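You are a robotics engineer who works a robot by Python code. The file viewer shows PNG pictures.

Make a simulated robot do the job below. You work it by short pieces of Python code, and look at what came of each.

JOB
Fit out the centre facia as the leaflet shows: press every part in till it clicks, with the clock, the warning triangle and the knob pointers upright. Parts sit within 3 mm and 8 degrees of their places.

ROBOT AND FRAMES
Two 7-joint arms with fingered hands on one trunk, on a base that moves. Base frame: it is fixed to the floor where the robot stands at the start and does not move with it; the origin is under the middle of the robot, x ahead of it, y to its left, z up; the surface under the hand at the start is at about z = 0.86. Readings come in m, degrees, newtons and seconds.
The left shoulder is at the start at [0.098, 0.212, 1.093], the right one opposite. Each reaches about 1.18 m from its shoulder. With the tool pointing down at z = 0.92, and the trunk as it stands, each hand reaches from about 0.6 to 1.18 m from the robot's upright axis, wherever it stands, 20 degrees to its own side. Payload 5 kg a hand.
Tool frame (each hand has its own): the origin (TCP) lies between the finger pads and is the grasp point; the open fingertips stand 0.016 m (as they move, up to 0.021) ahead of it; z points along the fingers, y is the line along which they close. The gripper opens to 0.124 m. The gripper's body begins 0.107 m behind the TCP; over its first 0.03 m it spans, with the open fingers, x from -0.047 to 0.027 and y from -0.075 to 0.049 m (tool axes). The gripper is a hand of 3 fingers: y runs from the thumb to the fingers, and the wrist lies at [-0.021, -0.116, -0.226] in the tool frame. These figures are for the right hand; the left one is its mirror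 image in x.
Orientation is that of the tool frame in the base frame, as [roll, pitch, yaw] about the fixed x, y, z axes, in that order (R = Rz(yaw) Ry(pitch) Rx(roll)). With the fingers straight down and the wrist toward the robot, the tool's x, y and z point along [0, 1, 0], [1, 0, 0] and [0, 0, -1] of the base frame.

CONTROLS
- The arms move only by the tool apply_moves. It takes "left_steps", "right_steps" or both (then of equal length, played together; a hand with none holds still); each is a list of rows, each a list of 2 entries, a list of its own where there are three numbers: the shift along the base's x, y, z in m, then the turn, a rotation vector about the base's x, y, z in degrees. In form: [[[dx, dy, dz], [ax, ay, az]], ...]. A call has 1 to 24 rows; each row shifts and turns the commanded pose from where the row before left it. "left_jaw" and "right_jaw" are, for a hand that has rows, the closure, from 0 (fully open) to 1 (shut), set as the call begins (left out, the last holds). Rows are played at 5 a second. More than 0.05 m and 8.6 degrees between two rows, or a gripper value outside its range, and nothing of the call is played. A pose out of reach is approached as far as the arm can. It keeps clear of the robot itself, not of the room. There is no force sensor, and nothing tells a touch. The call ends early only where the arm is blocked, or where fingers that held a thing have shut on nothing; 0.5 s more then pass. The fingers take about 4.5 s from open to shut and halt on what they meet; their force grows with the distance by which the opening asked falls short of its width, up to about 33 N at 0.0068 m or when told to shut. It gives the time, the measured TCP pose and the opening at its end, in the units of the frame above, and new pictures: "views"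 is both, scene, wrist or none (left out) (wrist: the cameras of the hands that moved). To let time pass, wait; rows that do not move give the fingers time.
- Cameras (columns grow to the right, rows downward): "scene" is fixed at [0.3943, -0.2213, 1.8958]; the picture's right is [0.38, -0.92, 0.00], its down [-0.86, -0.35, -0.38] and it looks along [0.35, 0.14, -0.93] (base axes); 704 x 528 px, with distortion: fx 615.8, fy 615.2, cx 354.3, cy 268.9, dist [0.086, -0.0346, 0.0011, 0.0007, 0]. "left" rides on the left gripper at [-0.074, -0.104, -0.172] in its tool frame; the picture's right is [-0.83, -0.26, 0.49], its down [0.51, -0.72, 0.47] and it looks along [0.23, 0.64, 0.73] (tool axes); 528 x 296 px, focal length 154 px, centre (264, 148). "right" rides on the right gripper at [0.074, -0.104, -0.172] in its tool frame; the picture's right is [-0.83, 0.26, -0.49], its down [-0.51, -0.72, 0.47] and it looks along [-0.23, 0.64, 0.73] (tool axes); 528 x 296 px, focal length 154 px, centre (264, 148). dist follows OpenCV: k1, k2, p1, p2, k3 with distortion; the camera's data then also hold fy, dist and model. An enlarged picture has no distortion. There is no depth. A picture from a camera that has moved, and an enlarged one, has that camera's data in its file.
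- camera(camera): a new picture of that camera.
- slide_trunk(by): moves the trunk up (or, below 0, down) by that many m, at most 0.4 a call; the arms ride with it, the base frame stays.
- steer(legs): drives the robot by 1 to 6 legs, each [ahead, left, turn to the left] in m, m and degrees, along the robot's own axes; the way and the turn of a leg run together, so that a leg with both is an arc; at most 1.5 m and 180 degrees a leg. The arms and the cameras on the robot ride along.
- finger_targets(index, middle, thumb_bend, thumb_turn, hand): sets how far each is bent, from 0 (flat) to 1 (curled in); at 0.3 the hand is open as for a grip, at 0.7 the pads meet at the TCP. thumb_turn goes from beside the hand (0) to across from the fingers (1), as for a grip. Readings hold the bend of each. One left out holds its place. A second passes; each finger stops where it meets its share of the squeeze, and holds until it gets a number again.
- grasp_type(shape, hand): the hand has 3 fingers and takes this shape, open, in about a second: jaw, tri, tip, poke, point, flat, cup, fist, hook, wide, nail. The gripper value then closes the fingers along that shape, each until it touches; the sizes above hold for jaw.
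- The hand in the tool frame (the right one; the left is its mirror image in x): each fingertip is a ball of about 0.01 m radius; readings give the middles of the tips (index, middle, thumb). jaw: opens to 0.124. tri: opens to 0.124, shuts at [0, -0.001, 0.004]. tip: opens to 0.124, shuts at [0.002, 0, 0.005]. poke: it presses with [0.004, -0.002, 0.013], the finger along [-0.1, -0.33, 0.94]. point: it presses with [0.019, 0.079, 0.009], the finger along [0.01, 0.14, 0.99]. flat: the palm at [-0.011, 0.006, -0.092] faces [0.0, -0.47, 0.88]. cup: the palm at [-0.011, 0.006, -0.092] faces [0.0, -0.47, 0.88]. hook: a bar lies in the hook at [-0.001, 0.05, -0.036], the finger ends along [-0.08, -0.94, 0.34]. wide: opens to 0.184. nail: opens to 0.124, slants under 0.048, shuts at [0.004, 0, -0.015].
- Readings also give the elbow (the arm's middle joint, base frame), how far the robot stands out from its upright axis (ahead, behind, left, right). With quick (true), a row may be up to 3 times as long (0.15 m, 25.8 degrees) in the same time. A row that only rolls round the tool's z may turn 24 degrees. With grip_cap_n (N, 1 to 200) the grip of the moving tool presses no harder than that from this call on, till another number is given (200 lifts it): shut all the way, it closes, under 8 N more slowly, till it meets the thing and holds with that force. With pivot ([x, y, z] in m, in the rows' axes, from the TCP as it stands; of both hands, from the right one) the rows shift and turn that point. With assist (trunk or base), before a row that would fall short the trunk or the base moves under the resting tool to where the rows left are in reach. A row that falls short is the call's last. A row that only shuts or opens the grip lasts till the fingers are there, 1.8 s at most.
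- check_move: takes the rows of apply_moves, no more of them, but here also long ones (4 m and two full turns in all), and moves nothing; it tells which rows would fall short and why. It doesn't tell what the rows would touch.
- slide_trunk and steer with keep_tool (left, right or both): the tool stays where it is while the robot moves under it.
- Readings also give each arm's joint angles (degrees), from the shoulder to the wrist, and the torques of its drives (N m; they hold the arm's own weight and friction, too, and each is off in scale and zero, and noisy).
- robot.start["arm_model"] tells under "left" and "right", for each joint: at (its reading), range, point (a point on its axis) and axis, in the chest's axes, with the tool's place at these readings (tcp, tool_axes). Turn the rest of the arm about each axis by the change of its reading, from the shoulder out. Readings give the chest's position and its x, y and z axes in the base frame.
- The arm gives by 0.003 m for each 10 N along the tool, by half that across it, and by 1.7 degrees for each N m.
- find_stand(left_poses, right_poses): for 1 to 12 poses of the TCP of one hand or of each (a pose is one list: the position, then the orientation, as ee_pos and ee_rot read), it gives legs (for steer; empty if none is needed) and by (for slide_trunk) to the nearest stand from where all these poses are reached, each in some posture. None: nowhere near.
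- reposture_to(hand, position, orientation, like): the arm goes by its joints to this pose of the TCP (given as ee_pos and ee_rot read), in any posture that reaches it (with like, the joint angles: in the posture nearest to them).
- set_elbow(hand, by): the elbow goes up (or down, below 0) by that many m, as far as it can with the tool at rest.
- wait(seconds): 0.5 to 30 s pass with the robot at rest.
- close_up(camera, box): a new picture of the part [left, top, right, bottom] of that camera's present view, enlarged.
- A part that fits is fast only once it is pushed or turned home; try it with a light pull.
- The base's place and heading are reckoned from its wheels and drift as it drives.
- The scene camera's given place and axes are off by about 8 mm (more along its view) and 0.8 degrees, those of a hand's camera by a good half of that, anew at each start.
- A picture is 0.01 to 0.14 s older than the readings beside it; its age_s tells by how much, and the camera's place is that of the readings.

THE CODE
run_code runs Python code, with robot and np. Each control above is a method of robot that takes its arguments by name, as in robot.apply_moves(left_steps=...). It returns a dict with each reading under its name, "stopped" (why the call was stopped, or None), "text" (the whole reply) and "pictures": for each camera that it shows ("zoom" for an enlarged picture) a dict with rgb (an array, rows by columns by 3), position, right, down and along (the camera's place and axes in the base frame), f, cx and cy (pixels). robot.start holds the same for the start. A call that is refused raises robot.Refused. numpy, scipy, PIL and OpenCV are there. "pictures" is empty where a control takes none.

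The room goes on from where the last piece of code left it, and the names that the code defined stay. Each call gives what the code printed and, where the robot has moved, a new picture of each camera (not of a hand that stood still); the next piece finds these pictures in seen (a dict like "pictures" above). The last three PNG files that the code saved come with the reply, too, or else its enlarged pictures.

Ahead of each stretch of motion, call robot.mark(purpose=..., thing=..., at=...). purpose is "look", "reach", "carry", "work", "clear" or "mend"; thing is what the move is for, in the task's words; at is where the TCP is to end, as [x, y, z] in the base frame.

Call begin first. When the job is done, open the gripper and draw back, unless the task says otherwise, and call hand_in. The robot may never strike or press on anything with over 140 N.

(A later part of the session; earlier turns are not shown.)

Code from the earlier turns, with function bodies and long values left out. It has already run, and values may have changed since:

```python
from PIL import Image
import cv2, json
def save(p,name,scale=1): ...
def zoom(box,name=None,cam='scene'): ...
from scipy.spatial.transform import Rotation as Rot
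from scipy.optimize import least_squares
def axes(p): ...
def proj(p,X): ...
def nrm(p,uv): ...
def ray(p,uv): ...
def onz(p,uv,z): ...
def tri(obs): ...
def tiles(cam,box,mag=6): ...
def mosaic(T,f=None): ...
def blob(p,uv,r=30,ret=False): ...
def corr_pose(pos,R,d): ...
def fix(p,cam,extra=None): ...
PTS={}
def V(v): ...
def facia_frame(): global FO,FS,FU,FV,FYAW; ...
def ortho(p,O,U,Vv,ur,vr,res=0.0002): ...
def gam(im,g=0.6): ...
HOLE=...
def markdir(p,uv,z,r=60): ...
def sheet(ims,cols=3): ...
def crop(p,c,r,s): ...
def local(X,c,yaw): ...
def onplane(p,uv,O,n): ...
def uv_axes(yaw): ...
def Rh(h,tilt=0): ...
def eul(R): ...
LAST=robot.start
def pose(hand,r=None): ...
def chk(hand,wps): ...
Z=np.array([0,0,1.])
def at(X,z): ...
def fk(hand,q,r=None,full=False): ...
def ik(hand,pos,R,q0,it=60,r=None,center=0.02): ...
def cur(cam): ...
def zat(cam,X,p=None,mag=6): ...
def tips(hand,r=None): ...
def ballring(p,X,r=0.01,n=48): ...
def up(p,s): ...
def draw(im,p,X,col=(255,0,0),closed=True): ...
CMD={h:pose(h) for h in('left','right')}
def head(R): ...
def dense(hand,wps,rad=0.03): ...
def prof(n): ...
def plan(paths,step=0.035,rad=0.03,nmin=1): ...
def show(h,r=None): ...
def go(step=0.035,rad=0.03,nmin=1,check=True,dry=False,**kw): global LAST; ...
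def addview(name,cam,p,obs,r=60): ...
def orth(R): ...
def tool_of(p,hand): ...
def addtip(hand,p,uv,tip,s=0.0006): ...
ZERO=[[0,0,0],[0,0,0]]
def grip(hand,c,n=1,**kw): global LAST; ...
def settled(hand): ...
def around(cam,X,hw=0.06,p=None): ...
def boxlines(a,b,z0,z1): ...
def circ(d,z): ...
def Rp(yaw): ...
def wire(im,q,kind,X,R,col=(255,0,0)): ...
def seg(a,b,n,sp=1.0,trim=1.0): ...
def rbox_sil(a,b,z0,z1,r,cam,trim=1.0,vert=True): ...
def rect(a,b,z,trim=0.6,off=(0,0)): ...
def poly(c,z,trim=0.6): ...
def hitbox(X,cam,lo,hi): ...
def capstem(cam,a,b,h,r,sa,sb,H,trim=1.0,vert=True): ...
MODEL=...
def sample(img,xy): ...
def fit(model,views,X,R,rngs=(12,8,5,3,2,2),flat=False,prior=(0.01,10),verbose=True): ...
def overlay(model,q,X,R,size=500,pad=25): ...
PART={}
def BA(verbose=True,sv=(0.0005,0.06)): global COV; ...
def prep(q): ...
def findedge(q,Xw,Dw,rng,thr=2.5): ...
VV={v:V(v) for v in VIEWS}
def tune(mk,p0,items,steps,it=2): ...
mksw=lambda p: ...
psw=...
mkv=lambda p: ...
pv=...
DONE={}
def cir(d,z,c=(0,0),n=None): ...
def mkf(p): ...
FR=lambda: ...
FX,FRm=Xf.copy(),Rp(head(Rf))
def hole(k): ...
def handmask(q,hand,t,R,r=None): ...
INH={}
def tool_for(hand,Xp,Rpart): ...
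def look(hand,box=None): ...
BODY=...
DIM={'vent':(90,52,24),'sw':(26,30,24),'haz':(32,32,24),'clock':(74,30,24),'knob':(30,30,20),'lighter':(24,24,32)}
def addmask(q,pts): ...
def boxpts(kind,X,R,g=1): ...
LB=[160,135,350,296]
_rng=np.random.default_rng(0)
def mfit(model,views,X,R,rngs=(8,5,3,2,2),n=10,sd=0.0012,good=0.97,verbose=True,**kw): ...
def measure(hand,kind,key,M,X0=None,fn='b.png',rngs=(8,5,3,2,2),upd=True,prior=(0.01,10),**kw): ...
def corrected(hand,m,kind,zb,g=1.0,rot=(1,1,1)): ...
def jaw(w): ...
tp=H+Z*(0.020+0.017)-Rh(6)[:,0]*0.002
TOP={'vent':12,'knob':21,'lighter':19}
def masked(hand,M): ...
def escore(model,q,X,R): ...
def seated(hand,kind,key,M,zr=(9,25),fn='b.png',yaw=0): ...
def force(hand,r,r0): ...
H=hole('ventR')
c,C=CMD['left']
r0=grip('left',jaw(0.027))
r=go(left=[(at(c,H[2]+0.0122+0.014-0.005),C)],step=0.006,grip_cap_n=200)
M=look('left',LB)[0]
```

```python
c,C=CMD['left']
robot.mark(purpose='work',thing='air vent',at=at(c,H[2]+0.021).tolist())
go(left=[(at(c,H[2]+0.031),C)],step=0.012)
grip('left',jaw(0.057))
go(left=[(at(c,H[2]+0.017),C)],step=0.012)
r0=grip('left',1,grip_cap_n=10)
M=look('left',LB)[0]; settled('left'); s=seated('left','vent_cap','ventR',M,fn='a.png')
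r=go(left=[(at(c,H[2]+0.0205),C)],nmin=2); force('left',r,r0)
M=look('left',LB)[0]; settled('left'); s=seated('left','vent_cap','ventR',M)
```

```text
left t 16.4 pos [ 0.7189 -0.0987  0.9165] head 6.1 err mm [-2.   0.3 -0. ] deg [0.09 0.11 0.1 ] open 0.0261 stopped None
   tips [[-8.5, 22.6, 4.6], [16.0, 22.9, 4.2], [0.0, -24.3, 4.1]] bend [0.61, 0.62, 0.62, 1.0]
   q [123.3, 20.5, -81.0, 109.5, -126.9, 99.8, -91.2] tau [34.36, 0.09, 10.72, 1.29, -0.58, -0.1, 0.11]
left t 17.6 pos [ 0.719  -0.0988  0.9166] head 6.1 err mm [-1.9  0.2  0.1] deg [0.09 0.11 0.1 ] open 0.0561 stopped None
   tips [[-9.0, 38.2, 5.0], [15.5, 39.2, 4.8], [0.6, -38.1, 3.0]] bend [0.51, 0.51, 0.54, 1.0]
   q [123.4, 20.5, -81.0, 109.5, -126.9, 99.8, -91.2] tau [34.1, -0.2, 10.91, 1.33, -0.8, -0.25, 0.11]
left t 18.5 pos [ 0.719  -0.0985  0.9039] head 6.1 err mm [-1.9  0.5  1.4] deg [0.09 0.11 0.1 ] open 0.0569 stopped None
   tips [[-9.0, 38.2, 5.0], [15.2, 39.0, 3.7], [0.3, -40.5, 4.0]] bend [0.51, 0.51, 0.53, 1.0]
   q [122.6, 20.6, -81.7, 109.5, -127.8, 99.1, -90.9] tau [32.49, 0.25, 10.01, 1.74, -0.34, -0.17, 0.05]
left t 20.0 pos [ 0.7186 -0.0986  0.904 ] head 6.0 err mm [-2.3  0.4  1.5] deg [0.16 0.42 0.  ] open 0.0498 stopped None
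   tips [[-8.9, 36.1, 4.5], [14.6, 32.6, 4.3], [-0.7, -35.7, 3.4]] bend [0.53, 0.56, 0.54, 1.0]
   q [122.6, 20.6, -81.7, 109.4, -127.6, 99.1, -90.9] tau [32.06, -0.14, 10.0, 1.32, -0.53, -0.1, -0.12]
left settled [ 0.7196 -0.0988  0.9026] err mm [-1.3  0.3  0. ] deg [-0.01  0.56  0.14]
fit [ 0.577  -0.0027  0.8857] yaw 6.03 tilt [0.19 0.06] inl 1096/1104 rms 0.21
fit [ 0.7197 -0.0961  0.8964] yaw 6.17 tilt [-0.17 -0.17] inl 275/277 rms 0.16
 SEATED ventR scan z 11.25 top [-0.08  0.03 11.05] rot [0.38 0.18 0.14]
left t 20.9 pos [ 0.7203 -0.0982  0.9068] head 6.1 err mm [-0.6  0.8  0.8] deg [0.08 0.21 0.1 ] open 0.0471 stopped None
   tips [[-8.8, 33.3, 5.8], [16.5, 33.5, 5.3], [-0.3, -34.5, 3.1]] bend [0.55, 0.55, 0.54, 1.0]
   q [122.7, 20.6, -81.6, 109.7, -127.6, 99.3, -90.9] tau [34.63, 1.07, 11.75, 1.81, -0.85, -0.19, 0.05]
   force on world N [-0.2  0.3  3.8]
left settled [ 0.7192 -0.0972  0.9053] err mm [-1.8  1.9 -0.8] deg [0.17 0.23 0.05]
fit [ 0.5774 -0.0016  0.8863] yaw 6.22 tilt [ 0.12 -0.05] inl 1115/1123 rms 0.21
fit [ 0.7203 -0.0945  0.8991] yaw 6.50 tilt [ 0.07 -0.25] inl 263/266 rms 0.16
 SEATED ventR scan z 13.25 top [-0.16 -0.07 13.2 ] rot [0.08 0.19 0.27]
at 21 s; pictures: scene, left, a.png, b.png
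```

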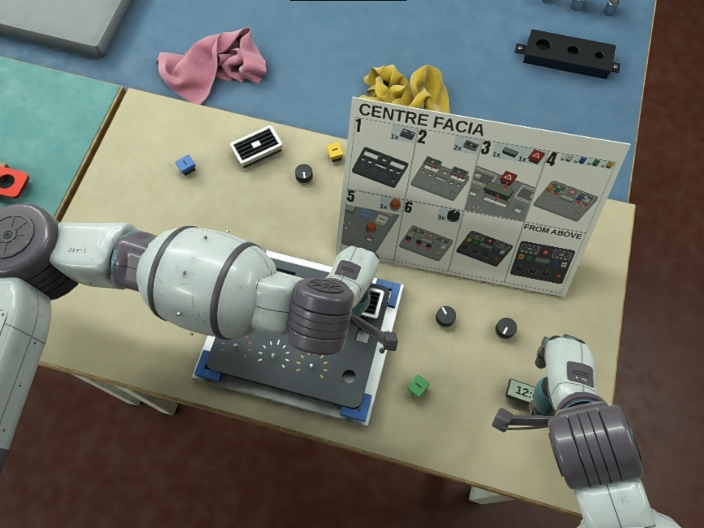

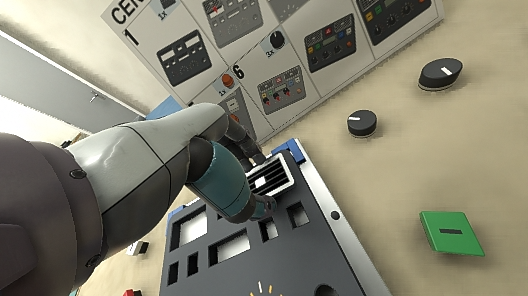

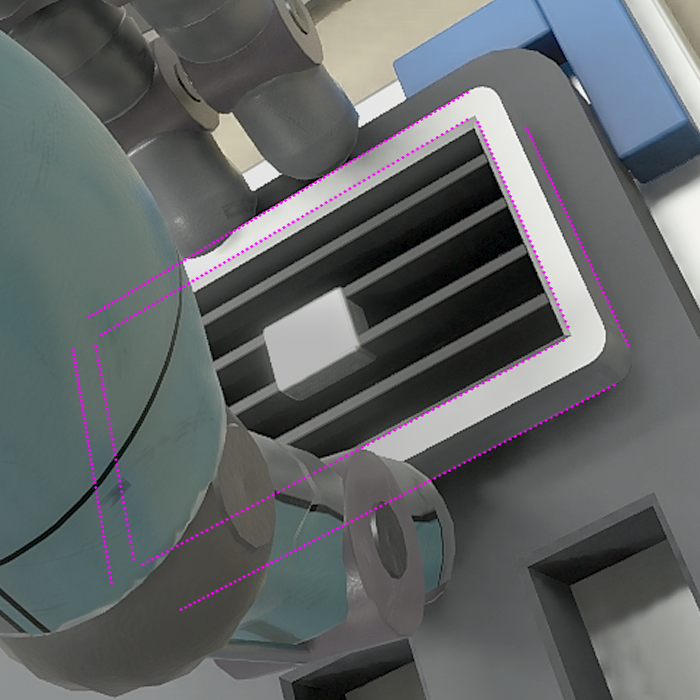

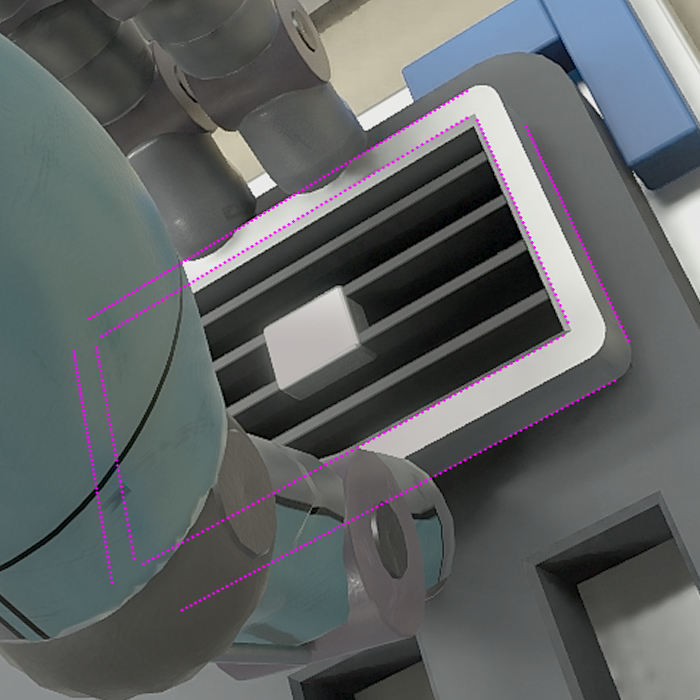

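```python
DIM['vent']=DIM['vent_cap']=(90,52,25); TOP['vent']=11
c,C=CMD['left']
robot.mark(purpose='work',thing='air vent',at=(c+Z*.016).tolist())
r0=LAST
r=go(left=[(c+Z*0.016,C)],step=0.006); force('left',r,r0)
M=look('left',LB)[0]; settled('left'); t,R=tool_of(M,'left')
INH['left']=(np.array([0.0025,0.0013,0.0062]),INH['left'][1])
m=measure('left','vent_cap','ventR',M)
```

```text
left t 22.2 pos [ 0.7206 -0.0984  0.9222] head 6.1 err mm [-0.3  0.6  0.2] deg [0.08 0.21 0.1 ] open 0.0459 stopped None
   tips [[-8.8, 33.3, 5.8], [16.5, 33.5, 5.3], [-0.4, -35.0, 4.2]] bend [0.55, 0.55, 0.55, 1.0]
   q [123.8, 20.4, -80.8, 109.4, -126.4, 100.0, -91.3] tau [35.79, -0.28, 12.04, 0.59, -0.66, -0.13, 0.05]
   force on world N [-0.4 -0.1  0.6]
left settled [ 0.7203 -0.0984  0.9213] err mm [-0.6  0.6 -0.8] deg [0.12 0.18 0.05]
fit [ 0.7214 -0.0958  0.9147] yaw 6.75 tilt [-0.48  0.33] inl 262/266 rms 0.15
 in tool [2.5  1.35 6.59] slip [-0.    0.05  0.39]
fit [ 0.5783 -0.0025  0.8864] yaw 6.21 tilt [0.01 0.02] inl 1150/1151 rms 0.21
 hole seen - model mm [0.46 1.47 0.83]
 REL top [ 0.25  0.15 28.33] bottom [0.41 0.35 3.33] rot [ 0.45 -0.36  0.53]
at 22 s; pictures: scene, left, b.png
```

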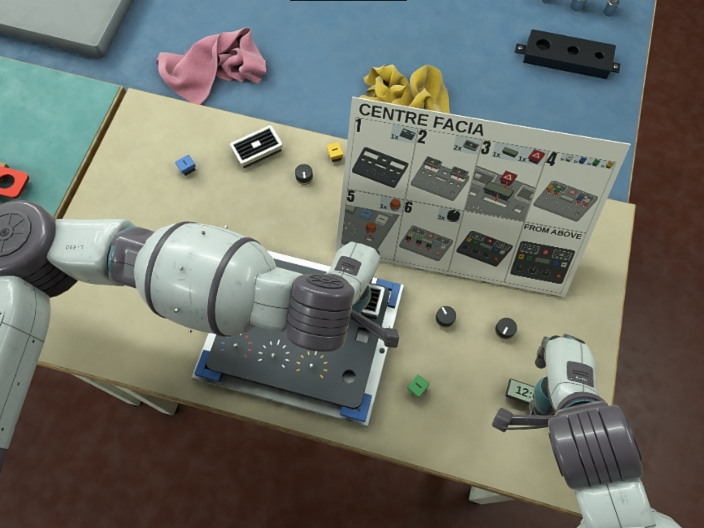

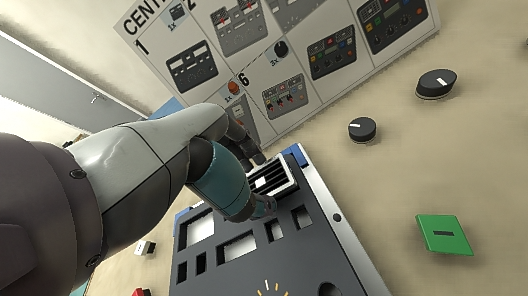

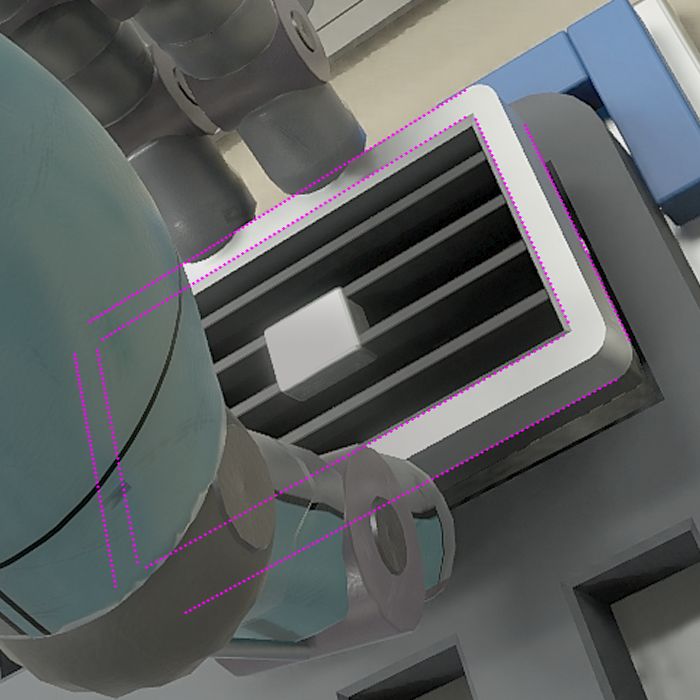

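```python
def scene_facia(update=False):
    global FX,FRm
    Ms=mosaic(tiles('scene',[195,243,405,420])); q=fix(Ms,'scene'); q['mask']=np.zeros(q['rgb'].shape[:2],np.uint8)
    for k,kd in DONE.items():
        a,b_,h=DIM[kd]; addmask(q,proj(q,hole(k)+np.array([[i*(a/2+1),j*(b_/2+1),z] for i in(-1,1) for j in(-1,1) for z in(0,TOP.get(kd,10.5))])@FRm.T/1e3))
    X,R=mfit('facia',[q],FX,FRm,(4,3,2),n=3,sd=0.0003,flat=True,prior=([.01,.01,.00001],10)); print(' facia shift mm',((X-FX)*1e3).round(2),'yaw %.2f'%(head(R)-head(FRm)))
    if update: FX,FRm=at(X,FX[2]),Rp(head(R))
    return Ms
Ms=scene_facia()
tp,tR=corrected('left',m,'vent',-11.5,0.6)
robot.mark(purpose='work',thing='air vent',at=tp.tolist())
r0=LAST
r=go(left=[(at(tp,CMD['left'][0][2]-.002),tR),(tp,tR)],step=0.005); force('left',r,r0)
M=look('left',LB)[0]; settled('left'); m=measure('left','vent_cap','ventR',M)
```

```text
fit [ 0.5777 -0.0037  0.8871] yaw 6.11 tilt [0.08 0.36] inl 990/1270 rms 0.34
 facia shift mm [-0.39 -0.26  1.55] yaw 0.10
left t 23.6 pos [ 0.7215 -0.0998  0.9077] head 5.7 err mm [ 0.7 -0.9  0.5] deg [-0.1  -0.18  0.02] open 0.046 stopped None
   tips [[-8.9, 31.8, 4.7], [15.4, 32.6, 5.0], [-0.4, -35.0, 4.2]] bend [0.55, 0.55, 0.55, 1.0]
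   q [122.9, 20.6, -81.7, 109.4, -127.5, 98.8, -91.4] tau [35.18, 0.91, 12.46, 1.07, -1.04, -0.2, 0.14]
   force on world N [1.1 0.  0.1]
left settled [ 0.7209 -0.098   0.9075] err mm [0.1 0.9 0.2] deg [-0.04 -0.07 -0.01]
fit [ 0.7216 -0.0952  0.9009] yaw 6.19 tilt [-0.37  0.24] inl 263/266 rms 0.15
 in tool [2.66 0.91 6.51] slip [ 0.16 -0.44 -0.08]
fit [ 0.5783 -0.002   0.8871] yaw 6.15 tilt [ 0.09 -0.03] inl 1140/1144 rms 0.21
 hole seen - model mm [0.42 1.77 1.32]
 REL top [-0.01  0.41 14.09] bottom [  0.13   0.59 -10.91] rot [ 0.42 -0.32  0.04]
at 24 s; pictures: scene, left, b.png
```

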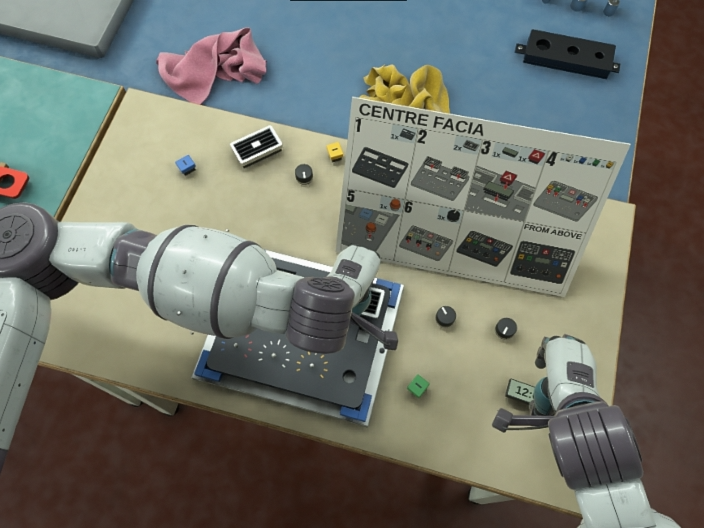

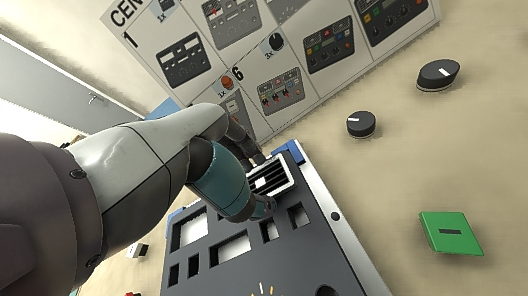

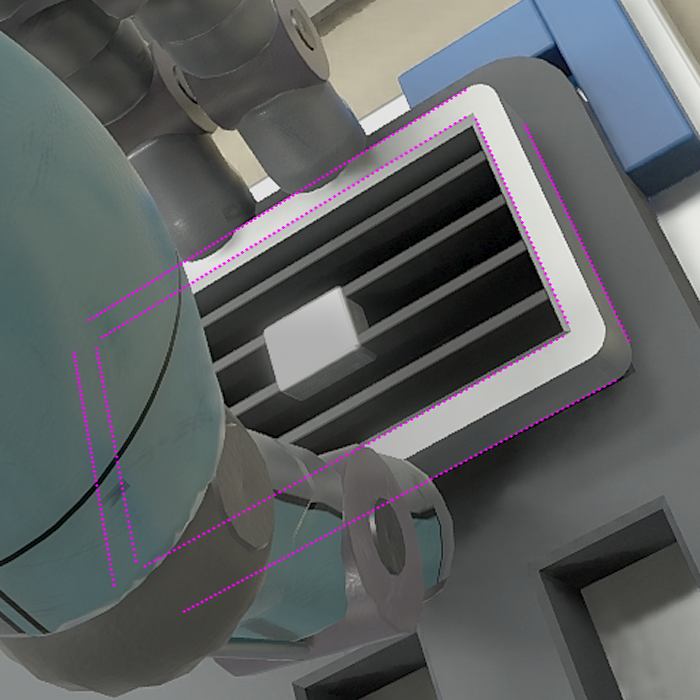

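```python
def fit(model,views,X,R,rngs=(12,8,5,3,2,2),flat=False,prior=(0.01,10),verbose=True,ref=None):
    model=MODEL.get(model,model) if isinstance(model,str) else model; X=np.array(X,float); X00,R00=ref or (X.copy(),R.copy())
    for rng in rngs:
        D=[]
        for q in views:
            E=model((q['position']-X)@R*1e3); P=np.array([e[0] for e in E])/1e3; T=np.array([e[1] for e in E])
            m,n,ok=findedge(q,X+P@R.T,T@R.T,rng); D.append((q,P[ok],m[ok],n[ok]))
        fs=max(0.4,rng/5)
        def res(x,raw=False):
            Q=Rot.from_rotvec(x[3:]).as_matrix()@R
            e=np.concatenate([((proj(q,X+x[:3]+P@Q.T)-m)*n).sum(1) for q,P,m,n in D if len(P)]+[np.zeros(0)])
            if raw: return e
            return np.r_[np.sign(e)*fs*np.sqrt(np.log1p((e/fs)**2)),(X+x[:3]-X00)/np.array(prior[0])*0.5,np.degrees(Rot.from_matrix(Q@R00.T).as_rotvec())/np.array(prior[1])*0.5,Q[:2,2]*(1e5 if flat else 0)]
        s=least_squares(res,np.zeros(6),x_scale=[1e-3]*3+[1e-2]*3); rr=res(s.x,True)
        X=X+s.x[:3]; R=Rot.from_rotvec(s.x[3:]).as_matrix()@R
    inl=np.abs(rr)<0.8; fit.D=D; fit.inl=inl
    if verbose: print('fit',X,'yaw %.2f'%head(R),'tilt',np.degrees(R[:2,2]).round(2),'inl %d/%d rms %.2f'%(inl.sum(),len(rr),np.sqrt((rr[inl]**2).mean())))
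    return X,R
def mfit(model,views,X,R,rngs=(8,5,3,2,2),n=10,sd=0.0012,good=0.97,verbose=True,**kw):
    best=None; kw['ref']=(np.array(X),R)
    for i in range(n):
        X0=(X if best is None or i%2 else best[1])+(_rng.normal(size=3)*sd if i else 0)
        a,b=fit(model,views,X0,R,rngs,verbose=False,**kw); sc=fit.inl.sum()
        if best is None or sc>best[0]: best=(sc,a,b,len(fit.inl))
        if best[0]/max(best[3],1)>good: break
    return fit(model,views,best[1],best[2],(2,2),verbose=verbose,**kw)
Ms=scene_facia()
q=fix(Ms,'scene'); print([ (i,((onz(q,blob(q,proj(q,PTS['t%d'%i])[0]),PTS['t0'][2])[0]-PTS['t%d'%i])[:2]*1e3).round(2).tolist()) for i in(0,8,9,17,18,26)])
c,C=CMD['left']
robot.mark(purpose='work',thing='air vent',at=at(c,H[2]+0.026).tolist())
grip('left',jaw(0.054))
go(left=[(at(c,H[2]+0.032),C)],step=0.012)
r0=grip('left',jaw(0.027),grip_cap_n=200)
M=look('left',LB)[0]; settled('left'); s=seated('left','vent_cap','ventR',M)
```

```text
fit [ 0.5787 -0.0038  0.8855] yaw 5.95 tilt [-0. -0.] inl 980/1196 rms 0.36
 facia shift mm [ 0.55 -0.36  0.01] yaw -0.07
[(0, [0.71, -0.39]), (8, [0.66, -0.34]), (9, [0.65, -0.38]), (17, [0.63, -0.32]), (18, [0.62, -0.35]), (26, [0.61, -0.35])]
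left t 24.9 pos [ 0.7216 -0.1003  0.9069] head 5.7 err mm [ 0.8 -1.4 -0.3] deg [-0.1  -0.18  0.02] open 0.0543 stopped None
   tips [[-8.8, 37.8, 5.2], [16.6, 37.1, 5.4], [-0.4, -39.0, 4.2]] bend [0.52, 0.52, 0.52, 1.0]
   q [122.9, 20.6, -81.7, 109.4, -127.5, 98.8, -91.4] tau [34.39, 0.56, 12.64, 2.01, -0.76, -0.13, 0.06]
left t 25.5 pos [ 0.7193 -0.0986  0.9176] head 5.7 err mm [-1.5  0.3  0.1] deg [-0.1  -0.18  0.02] open 0.0548 stopped None
   tips [[-8.8, 37.8, 5.2], [16.6, 37.1, 5.4], [-0.4, -39.0, 4.2]] bend [0.52, 0.52, 0.52, 1.0]
   q [123.6, 20.5, -81.1, 109.4, -126.7, 99.4, -91.6] tau [33.94, 0.02, 10.66, 0.3, -0.71, -0.04, -0.1]
left t 26.9 pos [ 0.7197 -0.0986  0.9174] head 5.7 err mm [-1.1  0.3 -0.1] deg [-0.1  -0.18  0.02] open 0.0269 stopped None
   tips [[-8.2, 20.9, 4.4], [16.1, 21.6, 4.7], [0.2, -22.6, 3.1]] bend [0.63, 0.62, 0.61, 1.0]
   q [123.6, 20.5, -81.1, 109.4, -126.7, 99.4, -91.6] tau [34.91, 0.88, 11.79, 1.28, -0.82, -0.18, -0.01]
left settled [ 0.7197 -0.099   0.9161] err mm [-1.1 -0.1 -1.5] deg [-0.08 -0.06 -0.1 ]
fit [ 0.5778 -0.0026  0.8855] yaw 6.06 tilt [0.12 0.02] inl 1255/1256 rms 0.21
fit [ 0.7209 -0.096   0.8976] yaw 6.12 tilt [-0.22 -0.22] inl 239/248 rms 0.13
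 SEATED ventR scan z 13.0 top [-0.1   0.37 12.33] rot [0.37 0.2  0.06]
at 27 s; pictures: scene, left, b.png
```

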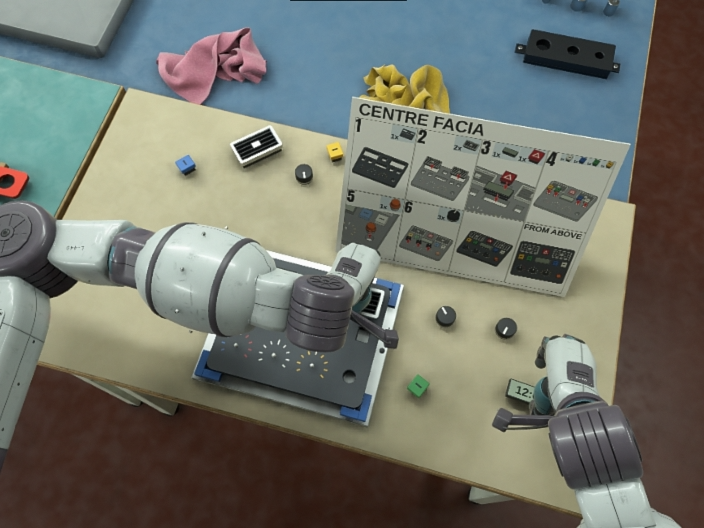

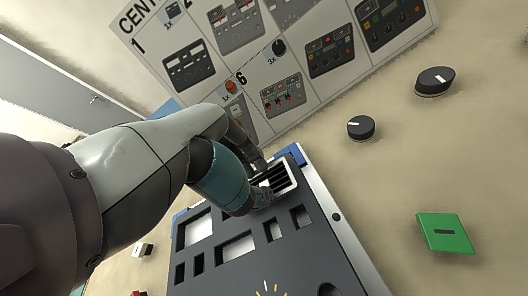

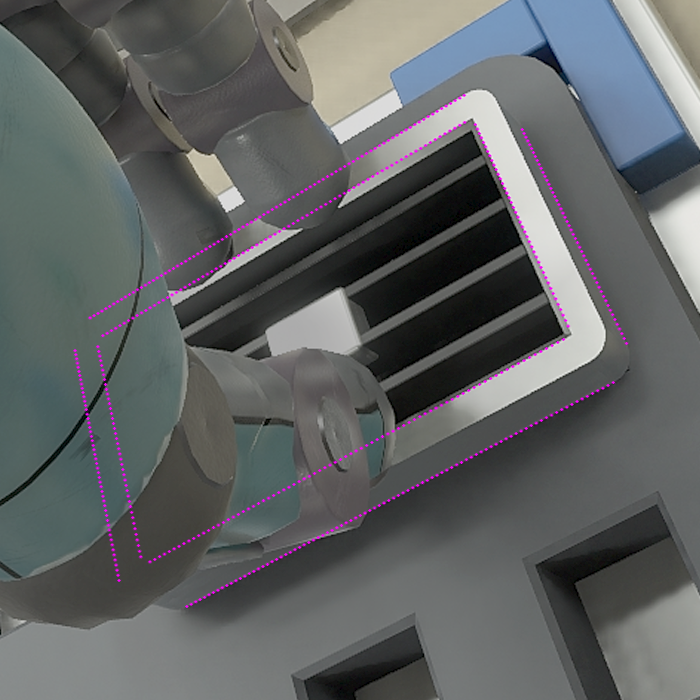

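```python
FX=FX+np.array([0.0006,-0.00035,0])
c,C=CMD['left']
robot.mark(purpose='work',thing='air vent',at=at(c,0.913).tolist())
for zc in(0.9135,0.910,0.905,0.898):
    r=go(left=[(at(c,zc),C)],step=0.006,check=False); force('left',r,r0)
    M=look('left',LB)[0]; settled('left'); s=seated('left','vent_cap','ventR',M)
    if r['stopped']: break
```

```text
left t 27.4 pos [ 0.7198 -0.0994  0.9149] head 5.7 err mm [-1.  -0.5  1.4] deg [-0.09 -0.28  0.02] open 0.0267 stopped None
   tips [[-8.1, 22.1, 6.3], [16.2, 23.1, 4.8], [0.4, -24.9, 3.4]] bend [0.62, 0.61, 0.62, 1.0]
   q [123.4, 20.5, -81.3, 109.4, -126.9, 99.2, -91.6] tau [32.87, 0.62, 10.63, 1.12, -0.75, -0.03, -0.12]
   force on world N [ 0.5  0.2 -2.6]
left settled [ 0.7207 -0.0992  0.9135] err mm [-0.1 -0.3  0. ] deg [-0.16 -0.17 -0.22]
fit [ 0.5786 -0.0025  0.8851] yaw 5.96 tilt [0.08 0.03] inl 1246/1250 rms 0.20
fit [ 0.7215 -0.0962  0.8965] yaw 6.00 tilt [ 0.42 -0.6 ] inl 237/248 rms 0.13
 SEATED ventR scan z 12.0 top [-0.01  0.42 11.62] rot [-0.27  0.66  0.04]
left t 27.7 pos [ 0.7198 -0.0993  0.9146] head 5.6 err mm [-1.  -0.4  4.6] deg [-0.26 -0.6  -0.08] open 0.0267 stopped None
   tips [[-8.1, 22.1, 6.3], [16.2, 23.1, 4.8], [0.4, -24.9, 3.4]] bend [0.62, 0.61, 0.62, 1.0]
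   q [123.4, 20.6, -81.3, 109.5, -127.2, 99.0, -91.4] tau [29.56, 1.43, 7.61, 0.9, 0.08, 0.25, -0.12]
   force on world N [ 0.1  0.9 -8.3]
left settled [ 0.7207 -0.099   0.9135] err mm [-0.1 -0.1  3.5] deg [-0.29 -0.36 -0.2 ]
fit [ 0.5785 -0.0024  0.8853] yaw 5.96 tilt [0.08 0.08] inl 1250/1256 rms 0.20
fit [ 0.721  -0.096   0.8964] yaw 6.00 tilt [-0.24 -0.22] inl 245/253 rms 0.14
 SEATED ventR scan z 11.25 top [-0.05 -0.03 11.22] rot [0.35 0.26 0.05]
left t 28.4 pos [ 0.7193 -0.0994  0.9147] head 5.7 err mm [-1.5 -0.5  9.7] deg [-0.44 -0.82  0.02] open 0.0267 stopped None
   tips [[-8.1, 22.1, 6.3], [16.2, 23.1, 4.8], [-0.8, -23.9, 4.1]] bend [0.62, 0.61, 0.62, 1.0]
   q [123.3, 20.7, -81.4, 109.7, -127.6, 98.9, -91.2] tau [26.78, 0.7, 5.82, 0.61, 0.72, 0.07, -0.3]
   force on world N [ -0.1  -0.1 -12.6]
left settled [ 0.7211 -0.0986  0.9138] err mm [0.3 0.3 8.8] deg [-0.46 -0.78  0.02]
fit [ 0.5791 -0.0024  0.8857] yaw 6.13 tilt [ 0.09 -0.  ] inl 1252/1257 rms 0.20
fit [ 0.7219 -0.0956  0.8966] yaw 6.17 tilt [-0.23 -0.27] inl 238/248 rms 0.16
 SEATED ventR scan z 11.25 top [-0.06  0.01 11.13] rot [0.35 0.24 0.04]
left t 29.4 pos [ 0.7192 -0.099   0.9145] head 5.6 err mm [-1.6 -0.1 16.5] deg [-0.8  -1.26 -0.07] open 0.0278 stopped None
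   tips [[-8.2, 22.9, 5.2], [16.2, 23.1, 4.8], [-0.1, -24.7, 3.1]] bend [0.62, 0.61, 0.61, 1.0]
   q [123.2, 20.8, -81.5, 109.9, -127.9, 98.7, -91.0] tau [19.74, 1.25, 1.96, 1.11, 1.52, 0.17, -0.59]
   force on world N [  0.4  -0.2 -21.5]
left settled [ 0.72   -0.0991  0.9136] err mm [-0.9 -0.2 15.6] deg [-0.59 -1.07 -0.04]
fit [ 0.5787 -0.0027  0.886 ] yaw 6.08 tilt [ 0.11 -0.07] inl 1251/1259 rms 0.20
fit [ 0.7214 -0.096   0.8967] yaw 6.13 tilt [-0.22 -0.37] inl 233/242 rms 0.14
 SEATED ventR scan z 11.0 top [-0.06  0.03 11.1 ] rot [0.36 0.27 0.05]
at 29 s; pictures: scene, b.png
```

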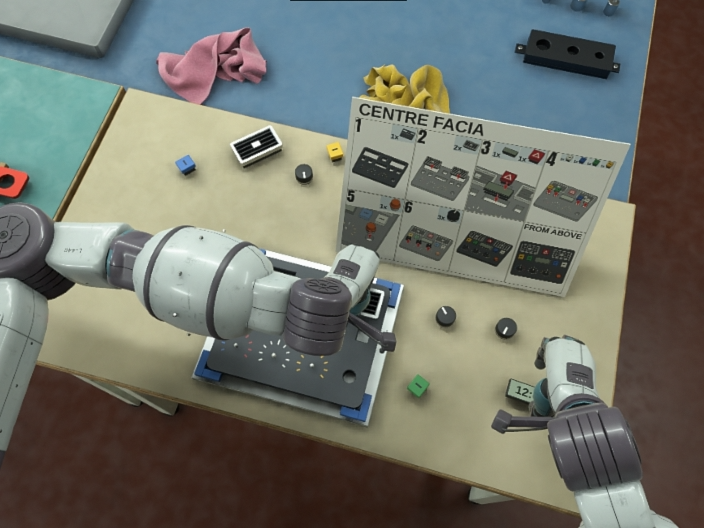

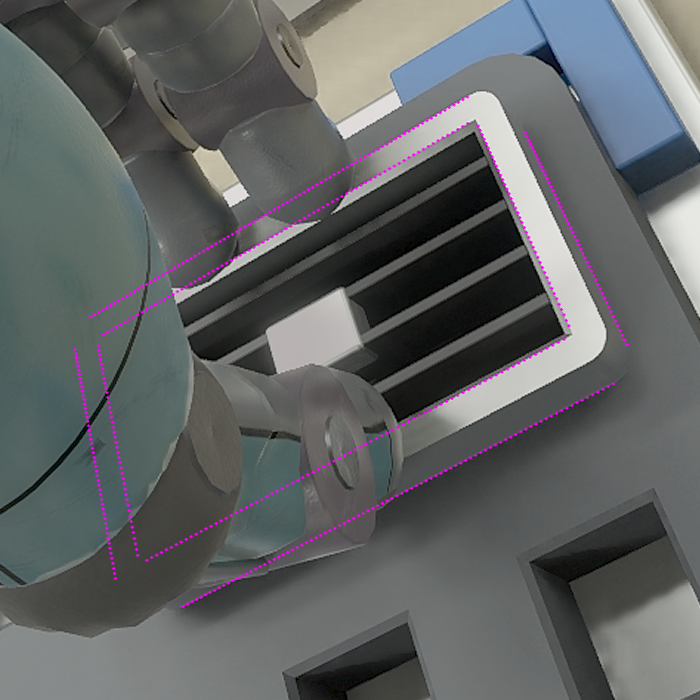

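```python
c,C=CMD['left']; H=hole('ventR')
robot.mark(purpose='work',thing='air vent',at=at(c,0.908).tolist())
go(left=[(at(c,0.917),C)],step=0.012)
grip('left',jaw(0.055))
go(left=[(at(c+[.0005,0,0],0.9042),Rh(6))],step=0.012)
settled('left')
r0=grip('left',1,grip_cap_n=4)
M=look('left',LB)[0]; settled('left'); s=seated('left','vent_cap','ventR',M,fn='a.png')
```

```text
left t 30.3 pos [ 0.7197 -0.0996  0.9171] head 5.6 err mm [-1.1 -0.7  0.1] deg [-0.11 -0.08 -0.08] open 0.0273 stopped None
   tips [[-9.0, 25.4, 5.0], [15.0, 24.0, 4.7], [-1.2, -25.9, 4.6]] bend [0.59, 0.61, 0.62, 1.0]
   q [122.8, 20.5, -80.5, 109.5, -127.2, 99.9, -91.9] tau [34.97, 0.26, 12.27, 1.38, -0.72, 0.02, 0.16]
left t 31.3 pos [ 0.7197 -0.0998  0.9171] head 5.6 err mm [-1.1 -0.9  0.1] deg [-0.11 -0.08 -0.08] open 0.0544 stopped None
   tips [[-8.5, 37.4, 4.2], [15.9, 37.8, 4.5], [-0.3, -38.9, 3.3]] bend [0.52, 0.52, 0.54, 1.0]
   q [122.8, 20.4, -80.5, 109.5, -127.2, 99.9, -91.9] tau [34.14, -0.12, 11.41, 2.25, -0.67, -0.25, 0.17]
left t 32.1 pos [ 0.721  -0.0996  0.9048] head 6.1 err mm [-0.3 -0.7  0.6] deg [0.08 0.21 0.1 ] open 0.0546 stopped None
   tips [[-8.5, 37.4, 4.2], [15.9, 37.8, 4.5], [-0.3, -38.9, 3.3]] bend [0.52, 0.52, 0.54, 1.0]
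   q [122.0, 20.5, -81.3, 109.4, -128.2, 99.5, -91.2] tau [35.18, 0.73, 12.13, 1.32, -0.82, -0.15, -0.03]
left settled [ 0.7214 -0.0986  0.9034] err mm [ 0.1  0.3 -0.8] deg [0.11 0.22 0.03]
left t 33.2 pos [ 0.7189 -0.0998  0.9047] head 6.1 err mm [-2.4 -0.9  0.5] deg [0.08 0.21 0.1 ] open 0.0482 stopped None
   tips [[-8.4, 32.5, 5.2], [16.0, 33.1, 4.3], [0.2, -36.4, 3.2]] bend [0.55, 0.55, 0.54, 1.0]
   q [122.0, 20.5, -81.3, 109.5, -128.2, 99.5, -91.2] tau [35.11, -0.34, 11.73, 1.32, -0.83, -0.16, 0.15]
left settled [ 0.7206 -0.0982  0.9037] err mm [-0.7  0.7 -0.5] deg [ 0.2   0.19 -0.11]
fit [ 0.5792 -0.0016  0.8859] yaw 5.83 tilt [ 0.13 -0.07] inl 1106/1115 rms 0.20
fit [ 0.7215 -0.0955  0.8965] yaw 5.88 tilt [-0.24 -0.26] inl 269/275 rms 0.17
 SEATED ventR scan z 11.25 top [-0.08  0.03 11.1 ] rot [0.39 0.15 0.05]
at 33 s; pictures: scene, left, a.png
```

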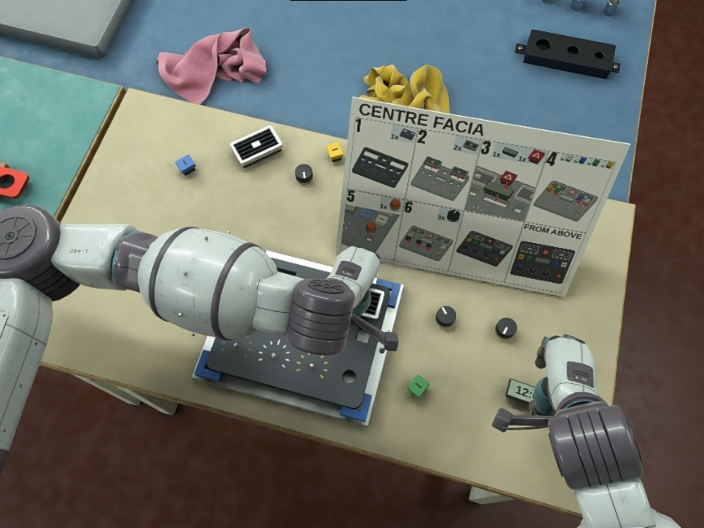

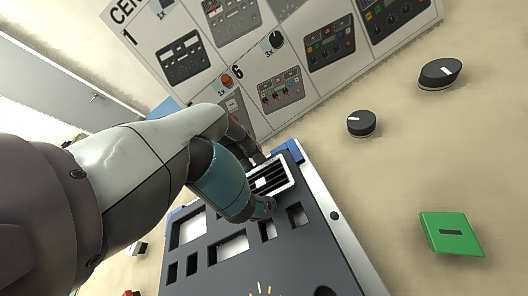

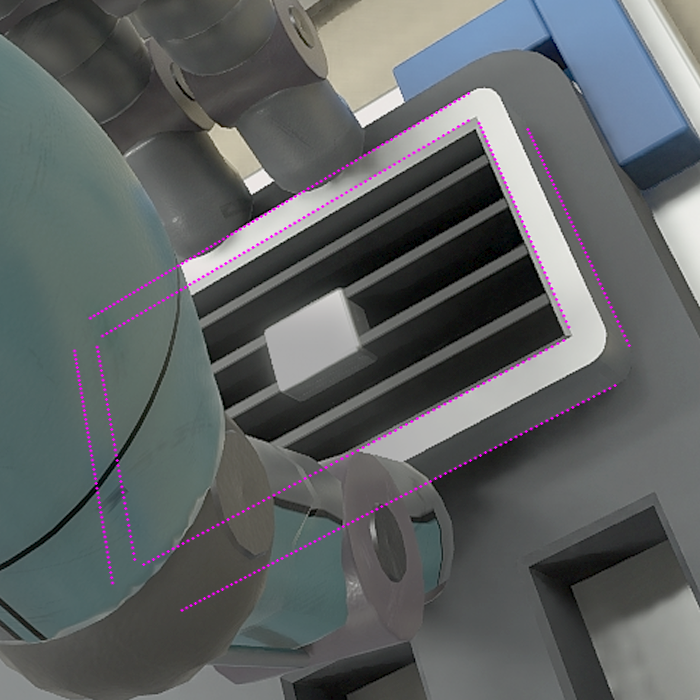

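```python
c,C=CMD['left']
robot.mark(purpose='work',thing='air vent',at=(c+Z*.003).tolist())
r=go(left=[(c+Z*0.003,C)],nmin=3); force('left',r,r0)
M=look('left',LB)[0]; settled('left'); s=seated('left','vent_cap','ventR',M,fn='a.png')
```

```text
left t 34.2 pos [ 0.7204 -0.1005  0.9066] head 6.1 err mm [-0.9 -1.6 -0.6] deg [0.08 0.21 0.1 ] open 0.0477 stopped None
   tips [[-8.4, 32.5, 5.2], [16.0, 33.1, 4.3], [0.0, -35.3, 3.2]] bend [0.55, 0.55, 0.54, 1.0]
   q [122.2, 20.4, -81.2, 109.4, -128.1, 99.6, -91.2] tau [35.37, 0.39, 12.59, -0.03, -0.94, -0.22, 0.12]
   force on world N [1.2 0.1 0.1]
left settled [ 0.7214 -0.1008  0.9068] err mm [ 0.1 -1.8 -0.4] deg [ 0.16  0.24 -0.03]
fit [ 0.5795 -0.004   0.8872] yaw 5.96 tilt [ 0.16 -0.05] inl 1131/1136 rms 0.21
fit [ 0.7221 -0.0976  0.8978] yaw 6.01 tilt [-0.23 -0.25] inl 272/276 rms 0.17
 SEATED ventR scan z 11.25 top [-0.08  0.02 11.09] rot [0.41 0.17 0.05]
at 34 s; pictures: scene, a.png
```

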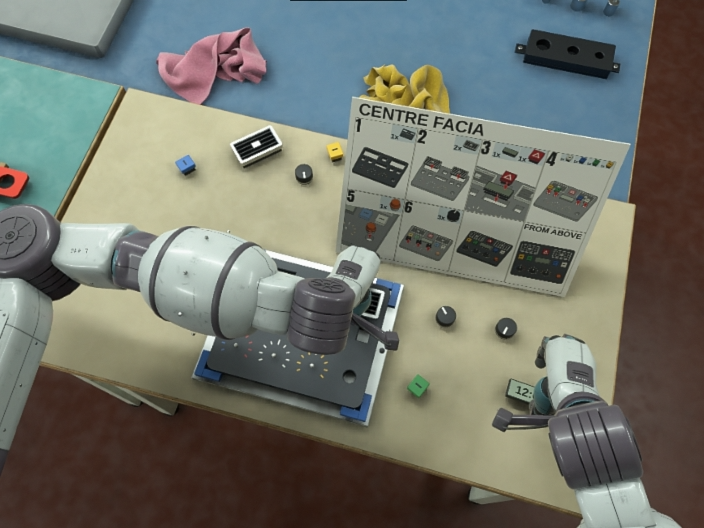

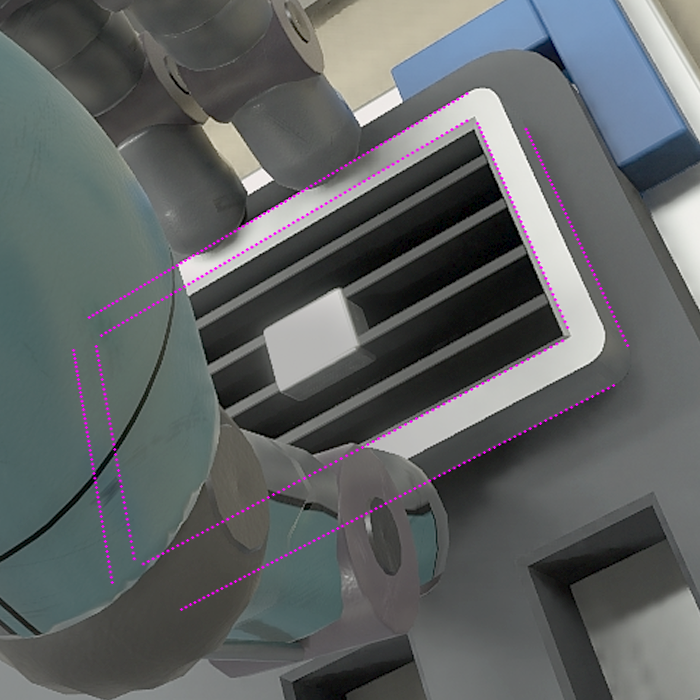

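```python
DONE['ventR']='vent'
LBL=np.array([0.806,-0.025,0.859]); LBR=np.array([0.872,-0.439,0.859]); LTL=np.array([0.9535,-0.001,1.123])
def dleaf(X):
    a=LBR-LBL;b=LTL-LBL; s=np.clip((X-LBL)@a/(a@a),0,1); t=np.clip((X-LBL)@b/(b@b),0,1)
    return np.linalg.norm(X-(LBL+np.outer(s,a)+np.outer(t,b)),axis=1)
def spheres(hand,t,R,q,w=0.06):
    s=1 if hand=='right' else -1
    L=[((0,w/2+.012,0.003),.024),((-.004*s,w/2+.025,-.03),.028),((-.004*s,.05,-.065),.034),((0,-w/2-.012,0),.016),((0,-.052,-.05),.025),((-.008*s,0.01,-.11),.045),((-.01*s,-.04,-.14),.045),((-.02*s,-.083,-.182),.055),((-.021*s,-.116,-.226),.07),((.078*s,-.112,-.182),.027),((.04*s,-.09,-.17),.02)]
    X=[t+R@np.array(a) for a,r in L]; rr=[r for a,r in L]; P=fk(hand,q,full=True)[2]
    for k in np.linspace(0,1,7): X.append(P[3]+(P[5]-P[3])*k); rr.append(.075)
    for k in np.linspace(.3,1,5): X.append(P[1]+(P[3]-P[1])*k); rr.append(.07)
    return np.array(X),np.array(rr)
def clearance(hand,wps,rad=0.03,other=None):
    s,X,sl=dense(hand,wps,rad); q=LAST[hand+'_joint angles']; o='left' if hand=='right' else 'right'
    if other is None: SO,RO=spheres(o,*pose(o),LAST[o+'_joint angles'])
    else: SO,RO=spheres(o,*other,ik(o,*other,LAST[o+'_joint angles'])[0])
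    bl=(9,);bo=(9,)
    for i in np.linspace(0,len(s)-1,30).astype(int):
        R=sl(s[i]).as_matrix(); q,e=ik(hand,X[i],R,q,12); S,rr=spheres(hand,X[i],R,q)
        d=dleaf(S)-rr; bl=min(bl,(round(d.min(),3),int(d.argmin()),int(i)))
        d=np.linalg.norm(S[:,None]-SO[None],axis=2)-rr[:,None]-RO[None]; bo=min(bo,(round(d.min(),3),divmod(int(d.argmin()),len(RO)),int(i)))
    print('clearance leaflet',bl,'other arm',bo,'end q',q.round(0),'e %.4f'%e); return bl[0],bo[0]
X,R=fit('vent',[VV[v] for v in('S0','R0','L0','L1')],*PART['ventB'],(3,2),flat=True); PART['ventB']=(X,R)
Rg=Rh(head(R)); G=X-Rg[:,0]*0.002-Rg[:,1]*0.0005+Z*(0.0070+0.0011)
c,C=CMD['left']
wps=[(c+Z*0.04,C),([0.77,0.15,0.955],Rh(25)),(G+Z*0.045,Rg),(G,Rg)]
cl=clearance('left',wps,0.05); assert cl[0]>0.025
robot.mark(purpose='clear',thing='air vent',at=c.tolist())
grip('left',jaw(0.056))
robot.mark(purpose='reach',thing='second air vent',at=G.tolist())
go(left=wps,rad=0.05,left_jaw=jaw(0.066))
M=look('left',[225,120,330,235])[0]; settled('left')
m=measure('left','vent',None,M,X0=PART['ventB'])
Ms=scene_facia()
```

```text
fit [0.9537 0.2022 0.8831] yaw 50.63 tilt [-0. -0.] inl 2333/2464 rms 0.19
clearance leaflet (np.float64(0.039), 9, 537) other arm (np.float64(0.116), (9, 9), 20) end q [ 131.   29.  -96.   75. -122.   92.  -84.] e 0.0000
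left t 35.4 pos [ 0.7204 -0.1006  0.9067] head 6.1 err mm [-0.9 -1.7 -0.5] deg [0.08 0.21 0.1 ] open 0.0562 stopped None
   tips [[-8.9, 37.2, 5.0], [15.8, 38.0, 5.2], [0.3, -39.0, 4.0]] bend [0.51, 0.52, 0.52, 1.0]
   q [122.2, 20.4, -81.2, 109.4, -128.1, 99.6, -91.2] tau [35.03, 0.15, 11.99, 1.68, -0.71, -0.14, -0.01]
left t 39.2 pos [0.953  0.199  0.8907] head 50.4 err mm [-1.9 -1.5 -0.5] deg [ 0.08 -0.06 -0.23] open 0.0652 stopped None
   tips [[-9.1, 43.5, 4.5], [15.7, 43.8, 5.1], [1.0, -44.1, 2.3]] bend [0.48, 0.48, 0.51, 1.0]
   q [122.4, 29.3, -81.3, 75.6, -131.8, 98.5, -88.7] tau [40.45, 1.24, 10.18, 2.38, -0.83, -0.24, 0.25]
left settled [0.9544 0.1999 0.8902] err mm [-0.6 -0.6 -1.1] deg [-0.19  0.15 -0.15]
fit [0.9528 0.2038 0.884 ] yaw 50.78 tilt [-0.19 -0.39] inl 342/346 rms 0.17
 in tool [3.61 2.01 6.16] slip [ 0.96  1.1  -0.35]
fit [ 0.5787 -0.004   0.8856] yaw 6.00 tilt [-0. -0.] inl 2320/2358 rms 0.28
 facia shift mm [ 0.02 -0.13  0.02] yaw -0.02
at 39 s; pictures: scene, left, b.png
```

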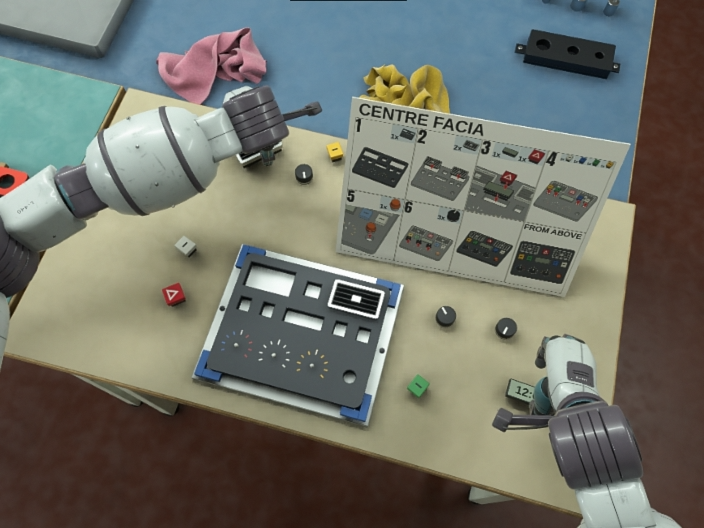

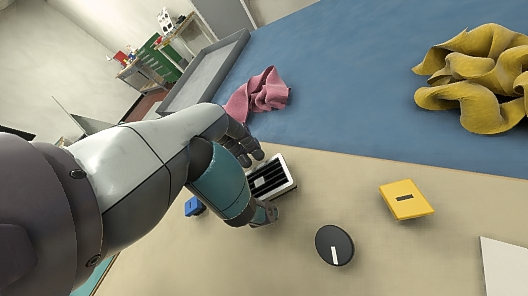

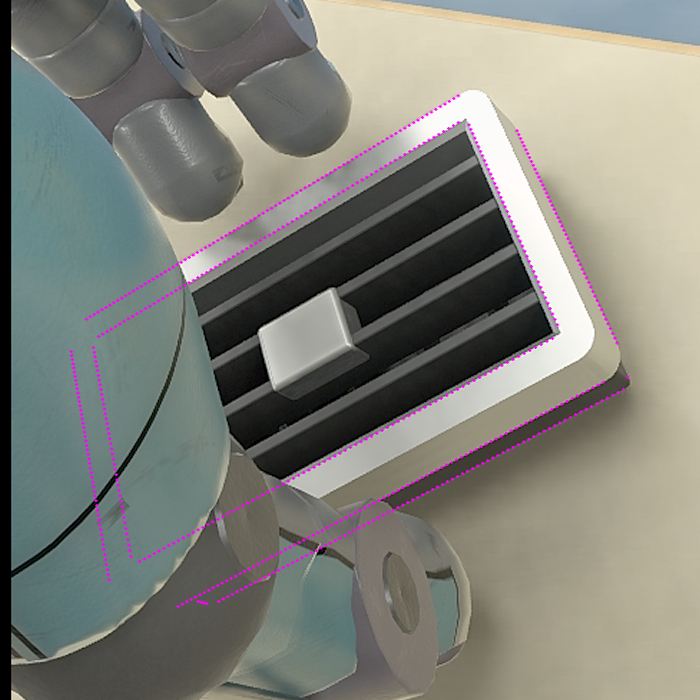

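```python
def close(hand,d=(0,0,0),cap=10):
    global LAST
    c,C=CMD[hand]; d=C@np.array(d)/1e3
    if np.linalg.norm(d)>0:
        r=robot.apply_moves(**{hand+'_steps':[[d.tolist(),[0,0,0]],ZERO,ZERO,ZERO,ZERO],hand+'_jaw':1},grip_cap_n=cap); LAST=r; CMD[hand]=(c+d,C); show(hand); return r
    return grip(hand,1,grip_cap_n=cap)
close('left',(0,1.0,-1.0))
LP=[225,120,330,235]; RP=[198,120,303,235]
M=look('left',LP)[0]; settled('left')
INH['left']=(np.array([.0036,.001,.007]),INH['left'][1])
m=measure('left','vent',None,M)
```

```text
left t 40.6 pos [0.9547 0.2014 0.8928] head 50.4 err mm [-0.8  0.1  0.6] deg [-0.    0.   -0.23] open 0.0473 stopped None
   tips [[-8.3, 32.3, 4.9], [15.8, 32.7, 4.6], [-0.7, -35.3, 3.3]] bend [0.55, 0.55, 0.54, 1.0]
   q [122.5, 29.4, -81.3, 75.5, -131.8, 98.5, -88.8] tau [40.28, 0.13, 11.49, 2.27, -0.78, -0.15, 0.06]
left settled [0.9546 0.2013 0.891 ] err mm [-0.9 -0.  -1.2] deg [-0.23  0.04 -0.21]
fit [0.9528 0.2045 0.8829] yaw 50.92 tilt [-0.57 -0.73] inl 294/300 rms 0.18
 in tool [3.45 1.36 8.09] slip [-0.15  0.36  1.09]
at 41 s; pictures: scene, left, b.png
```

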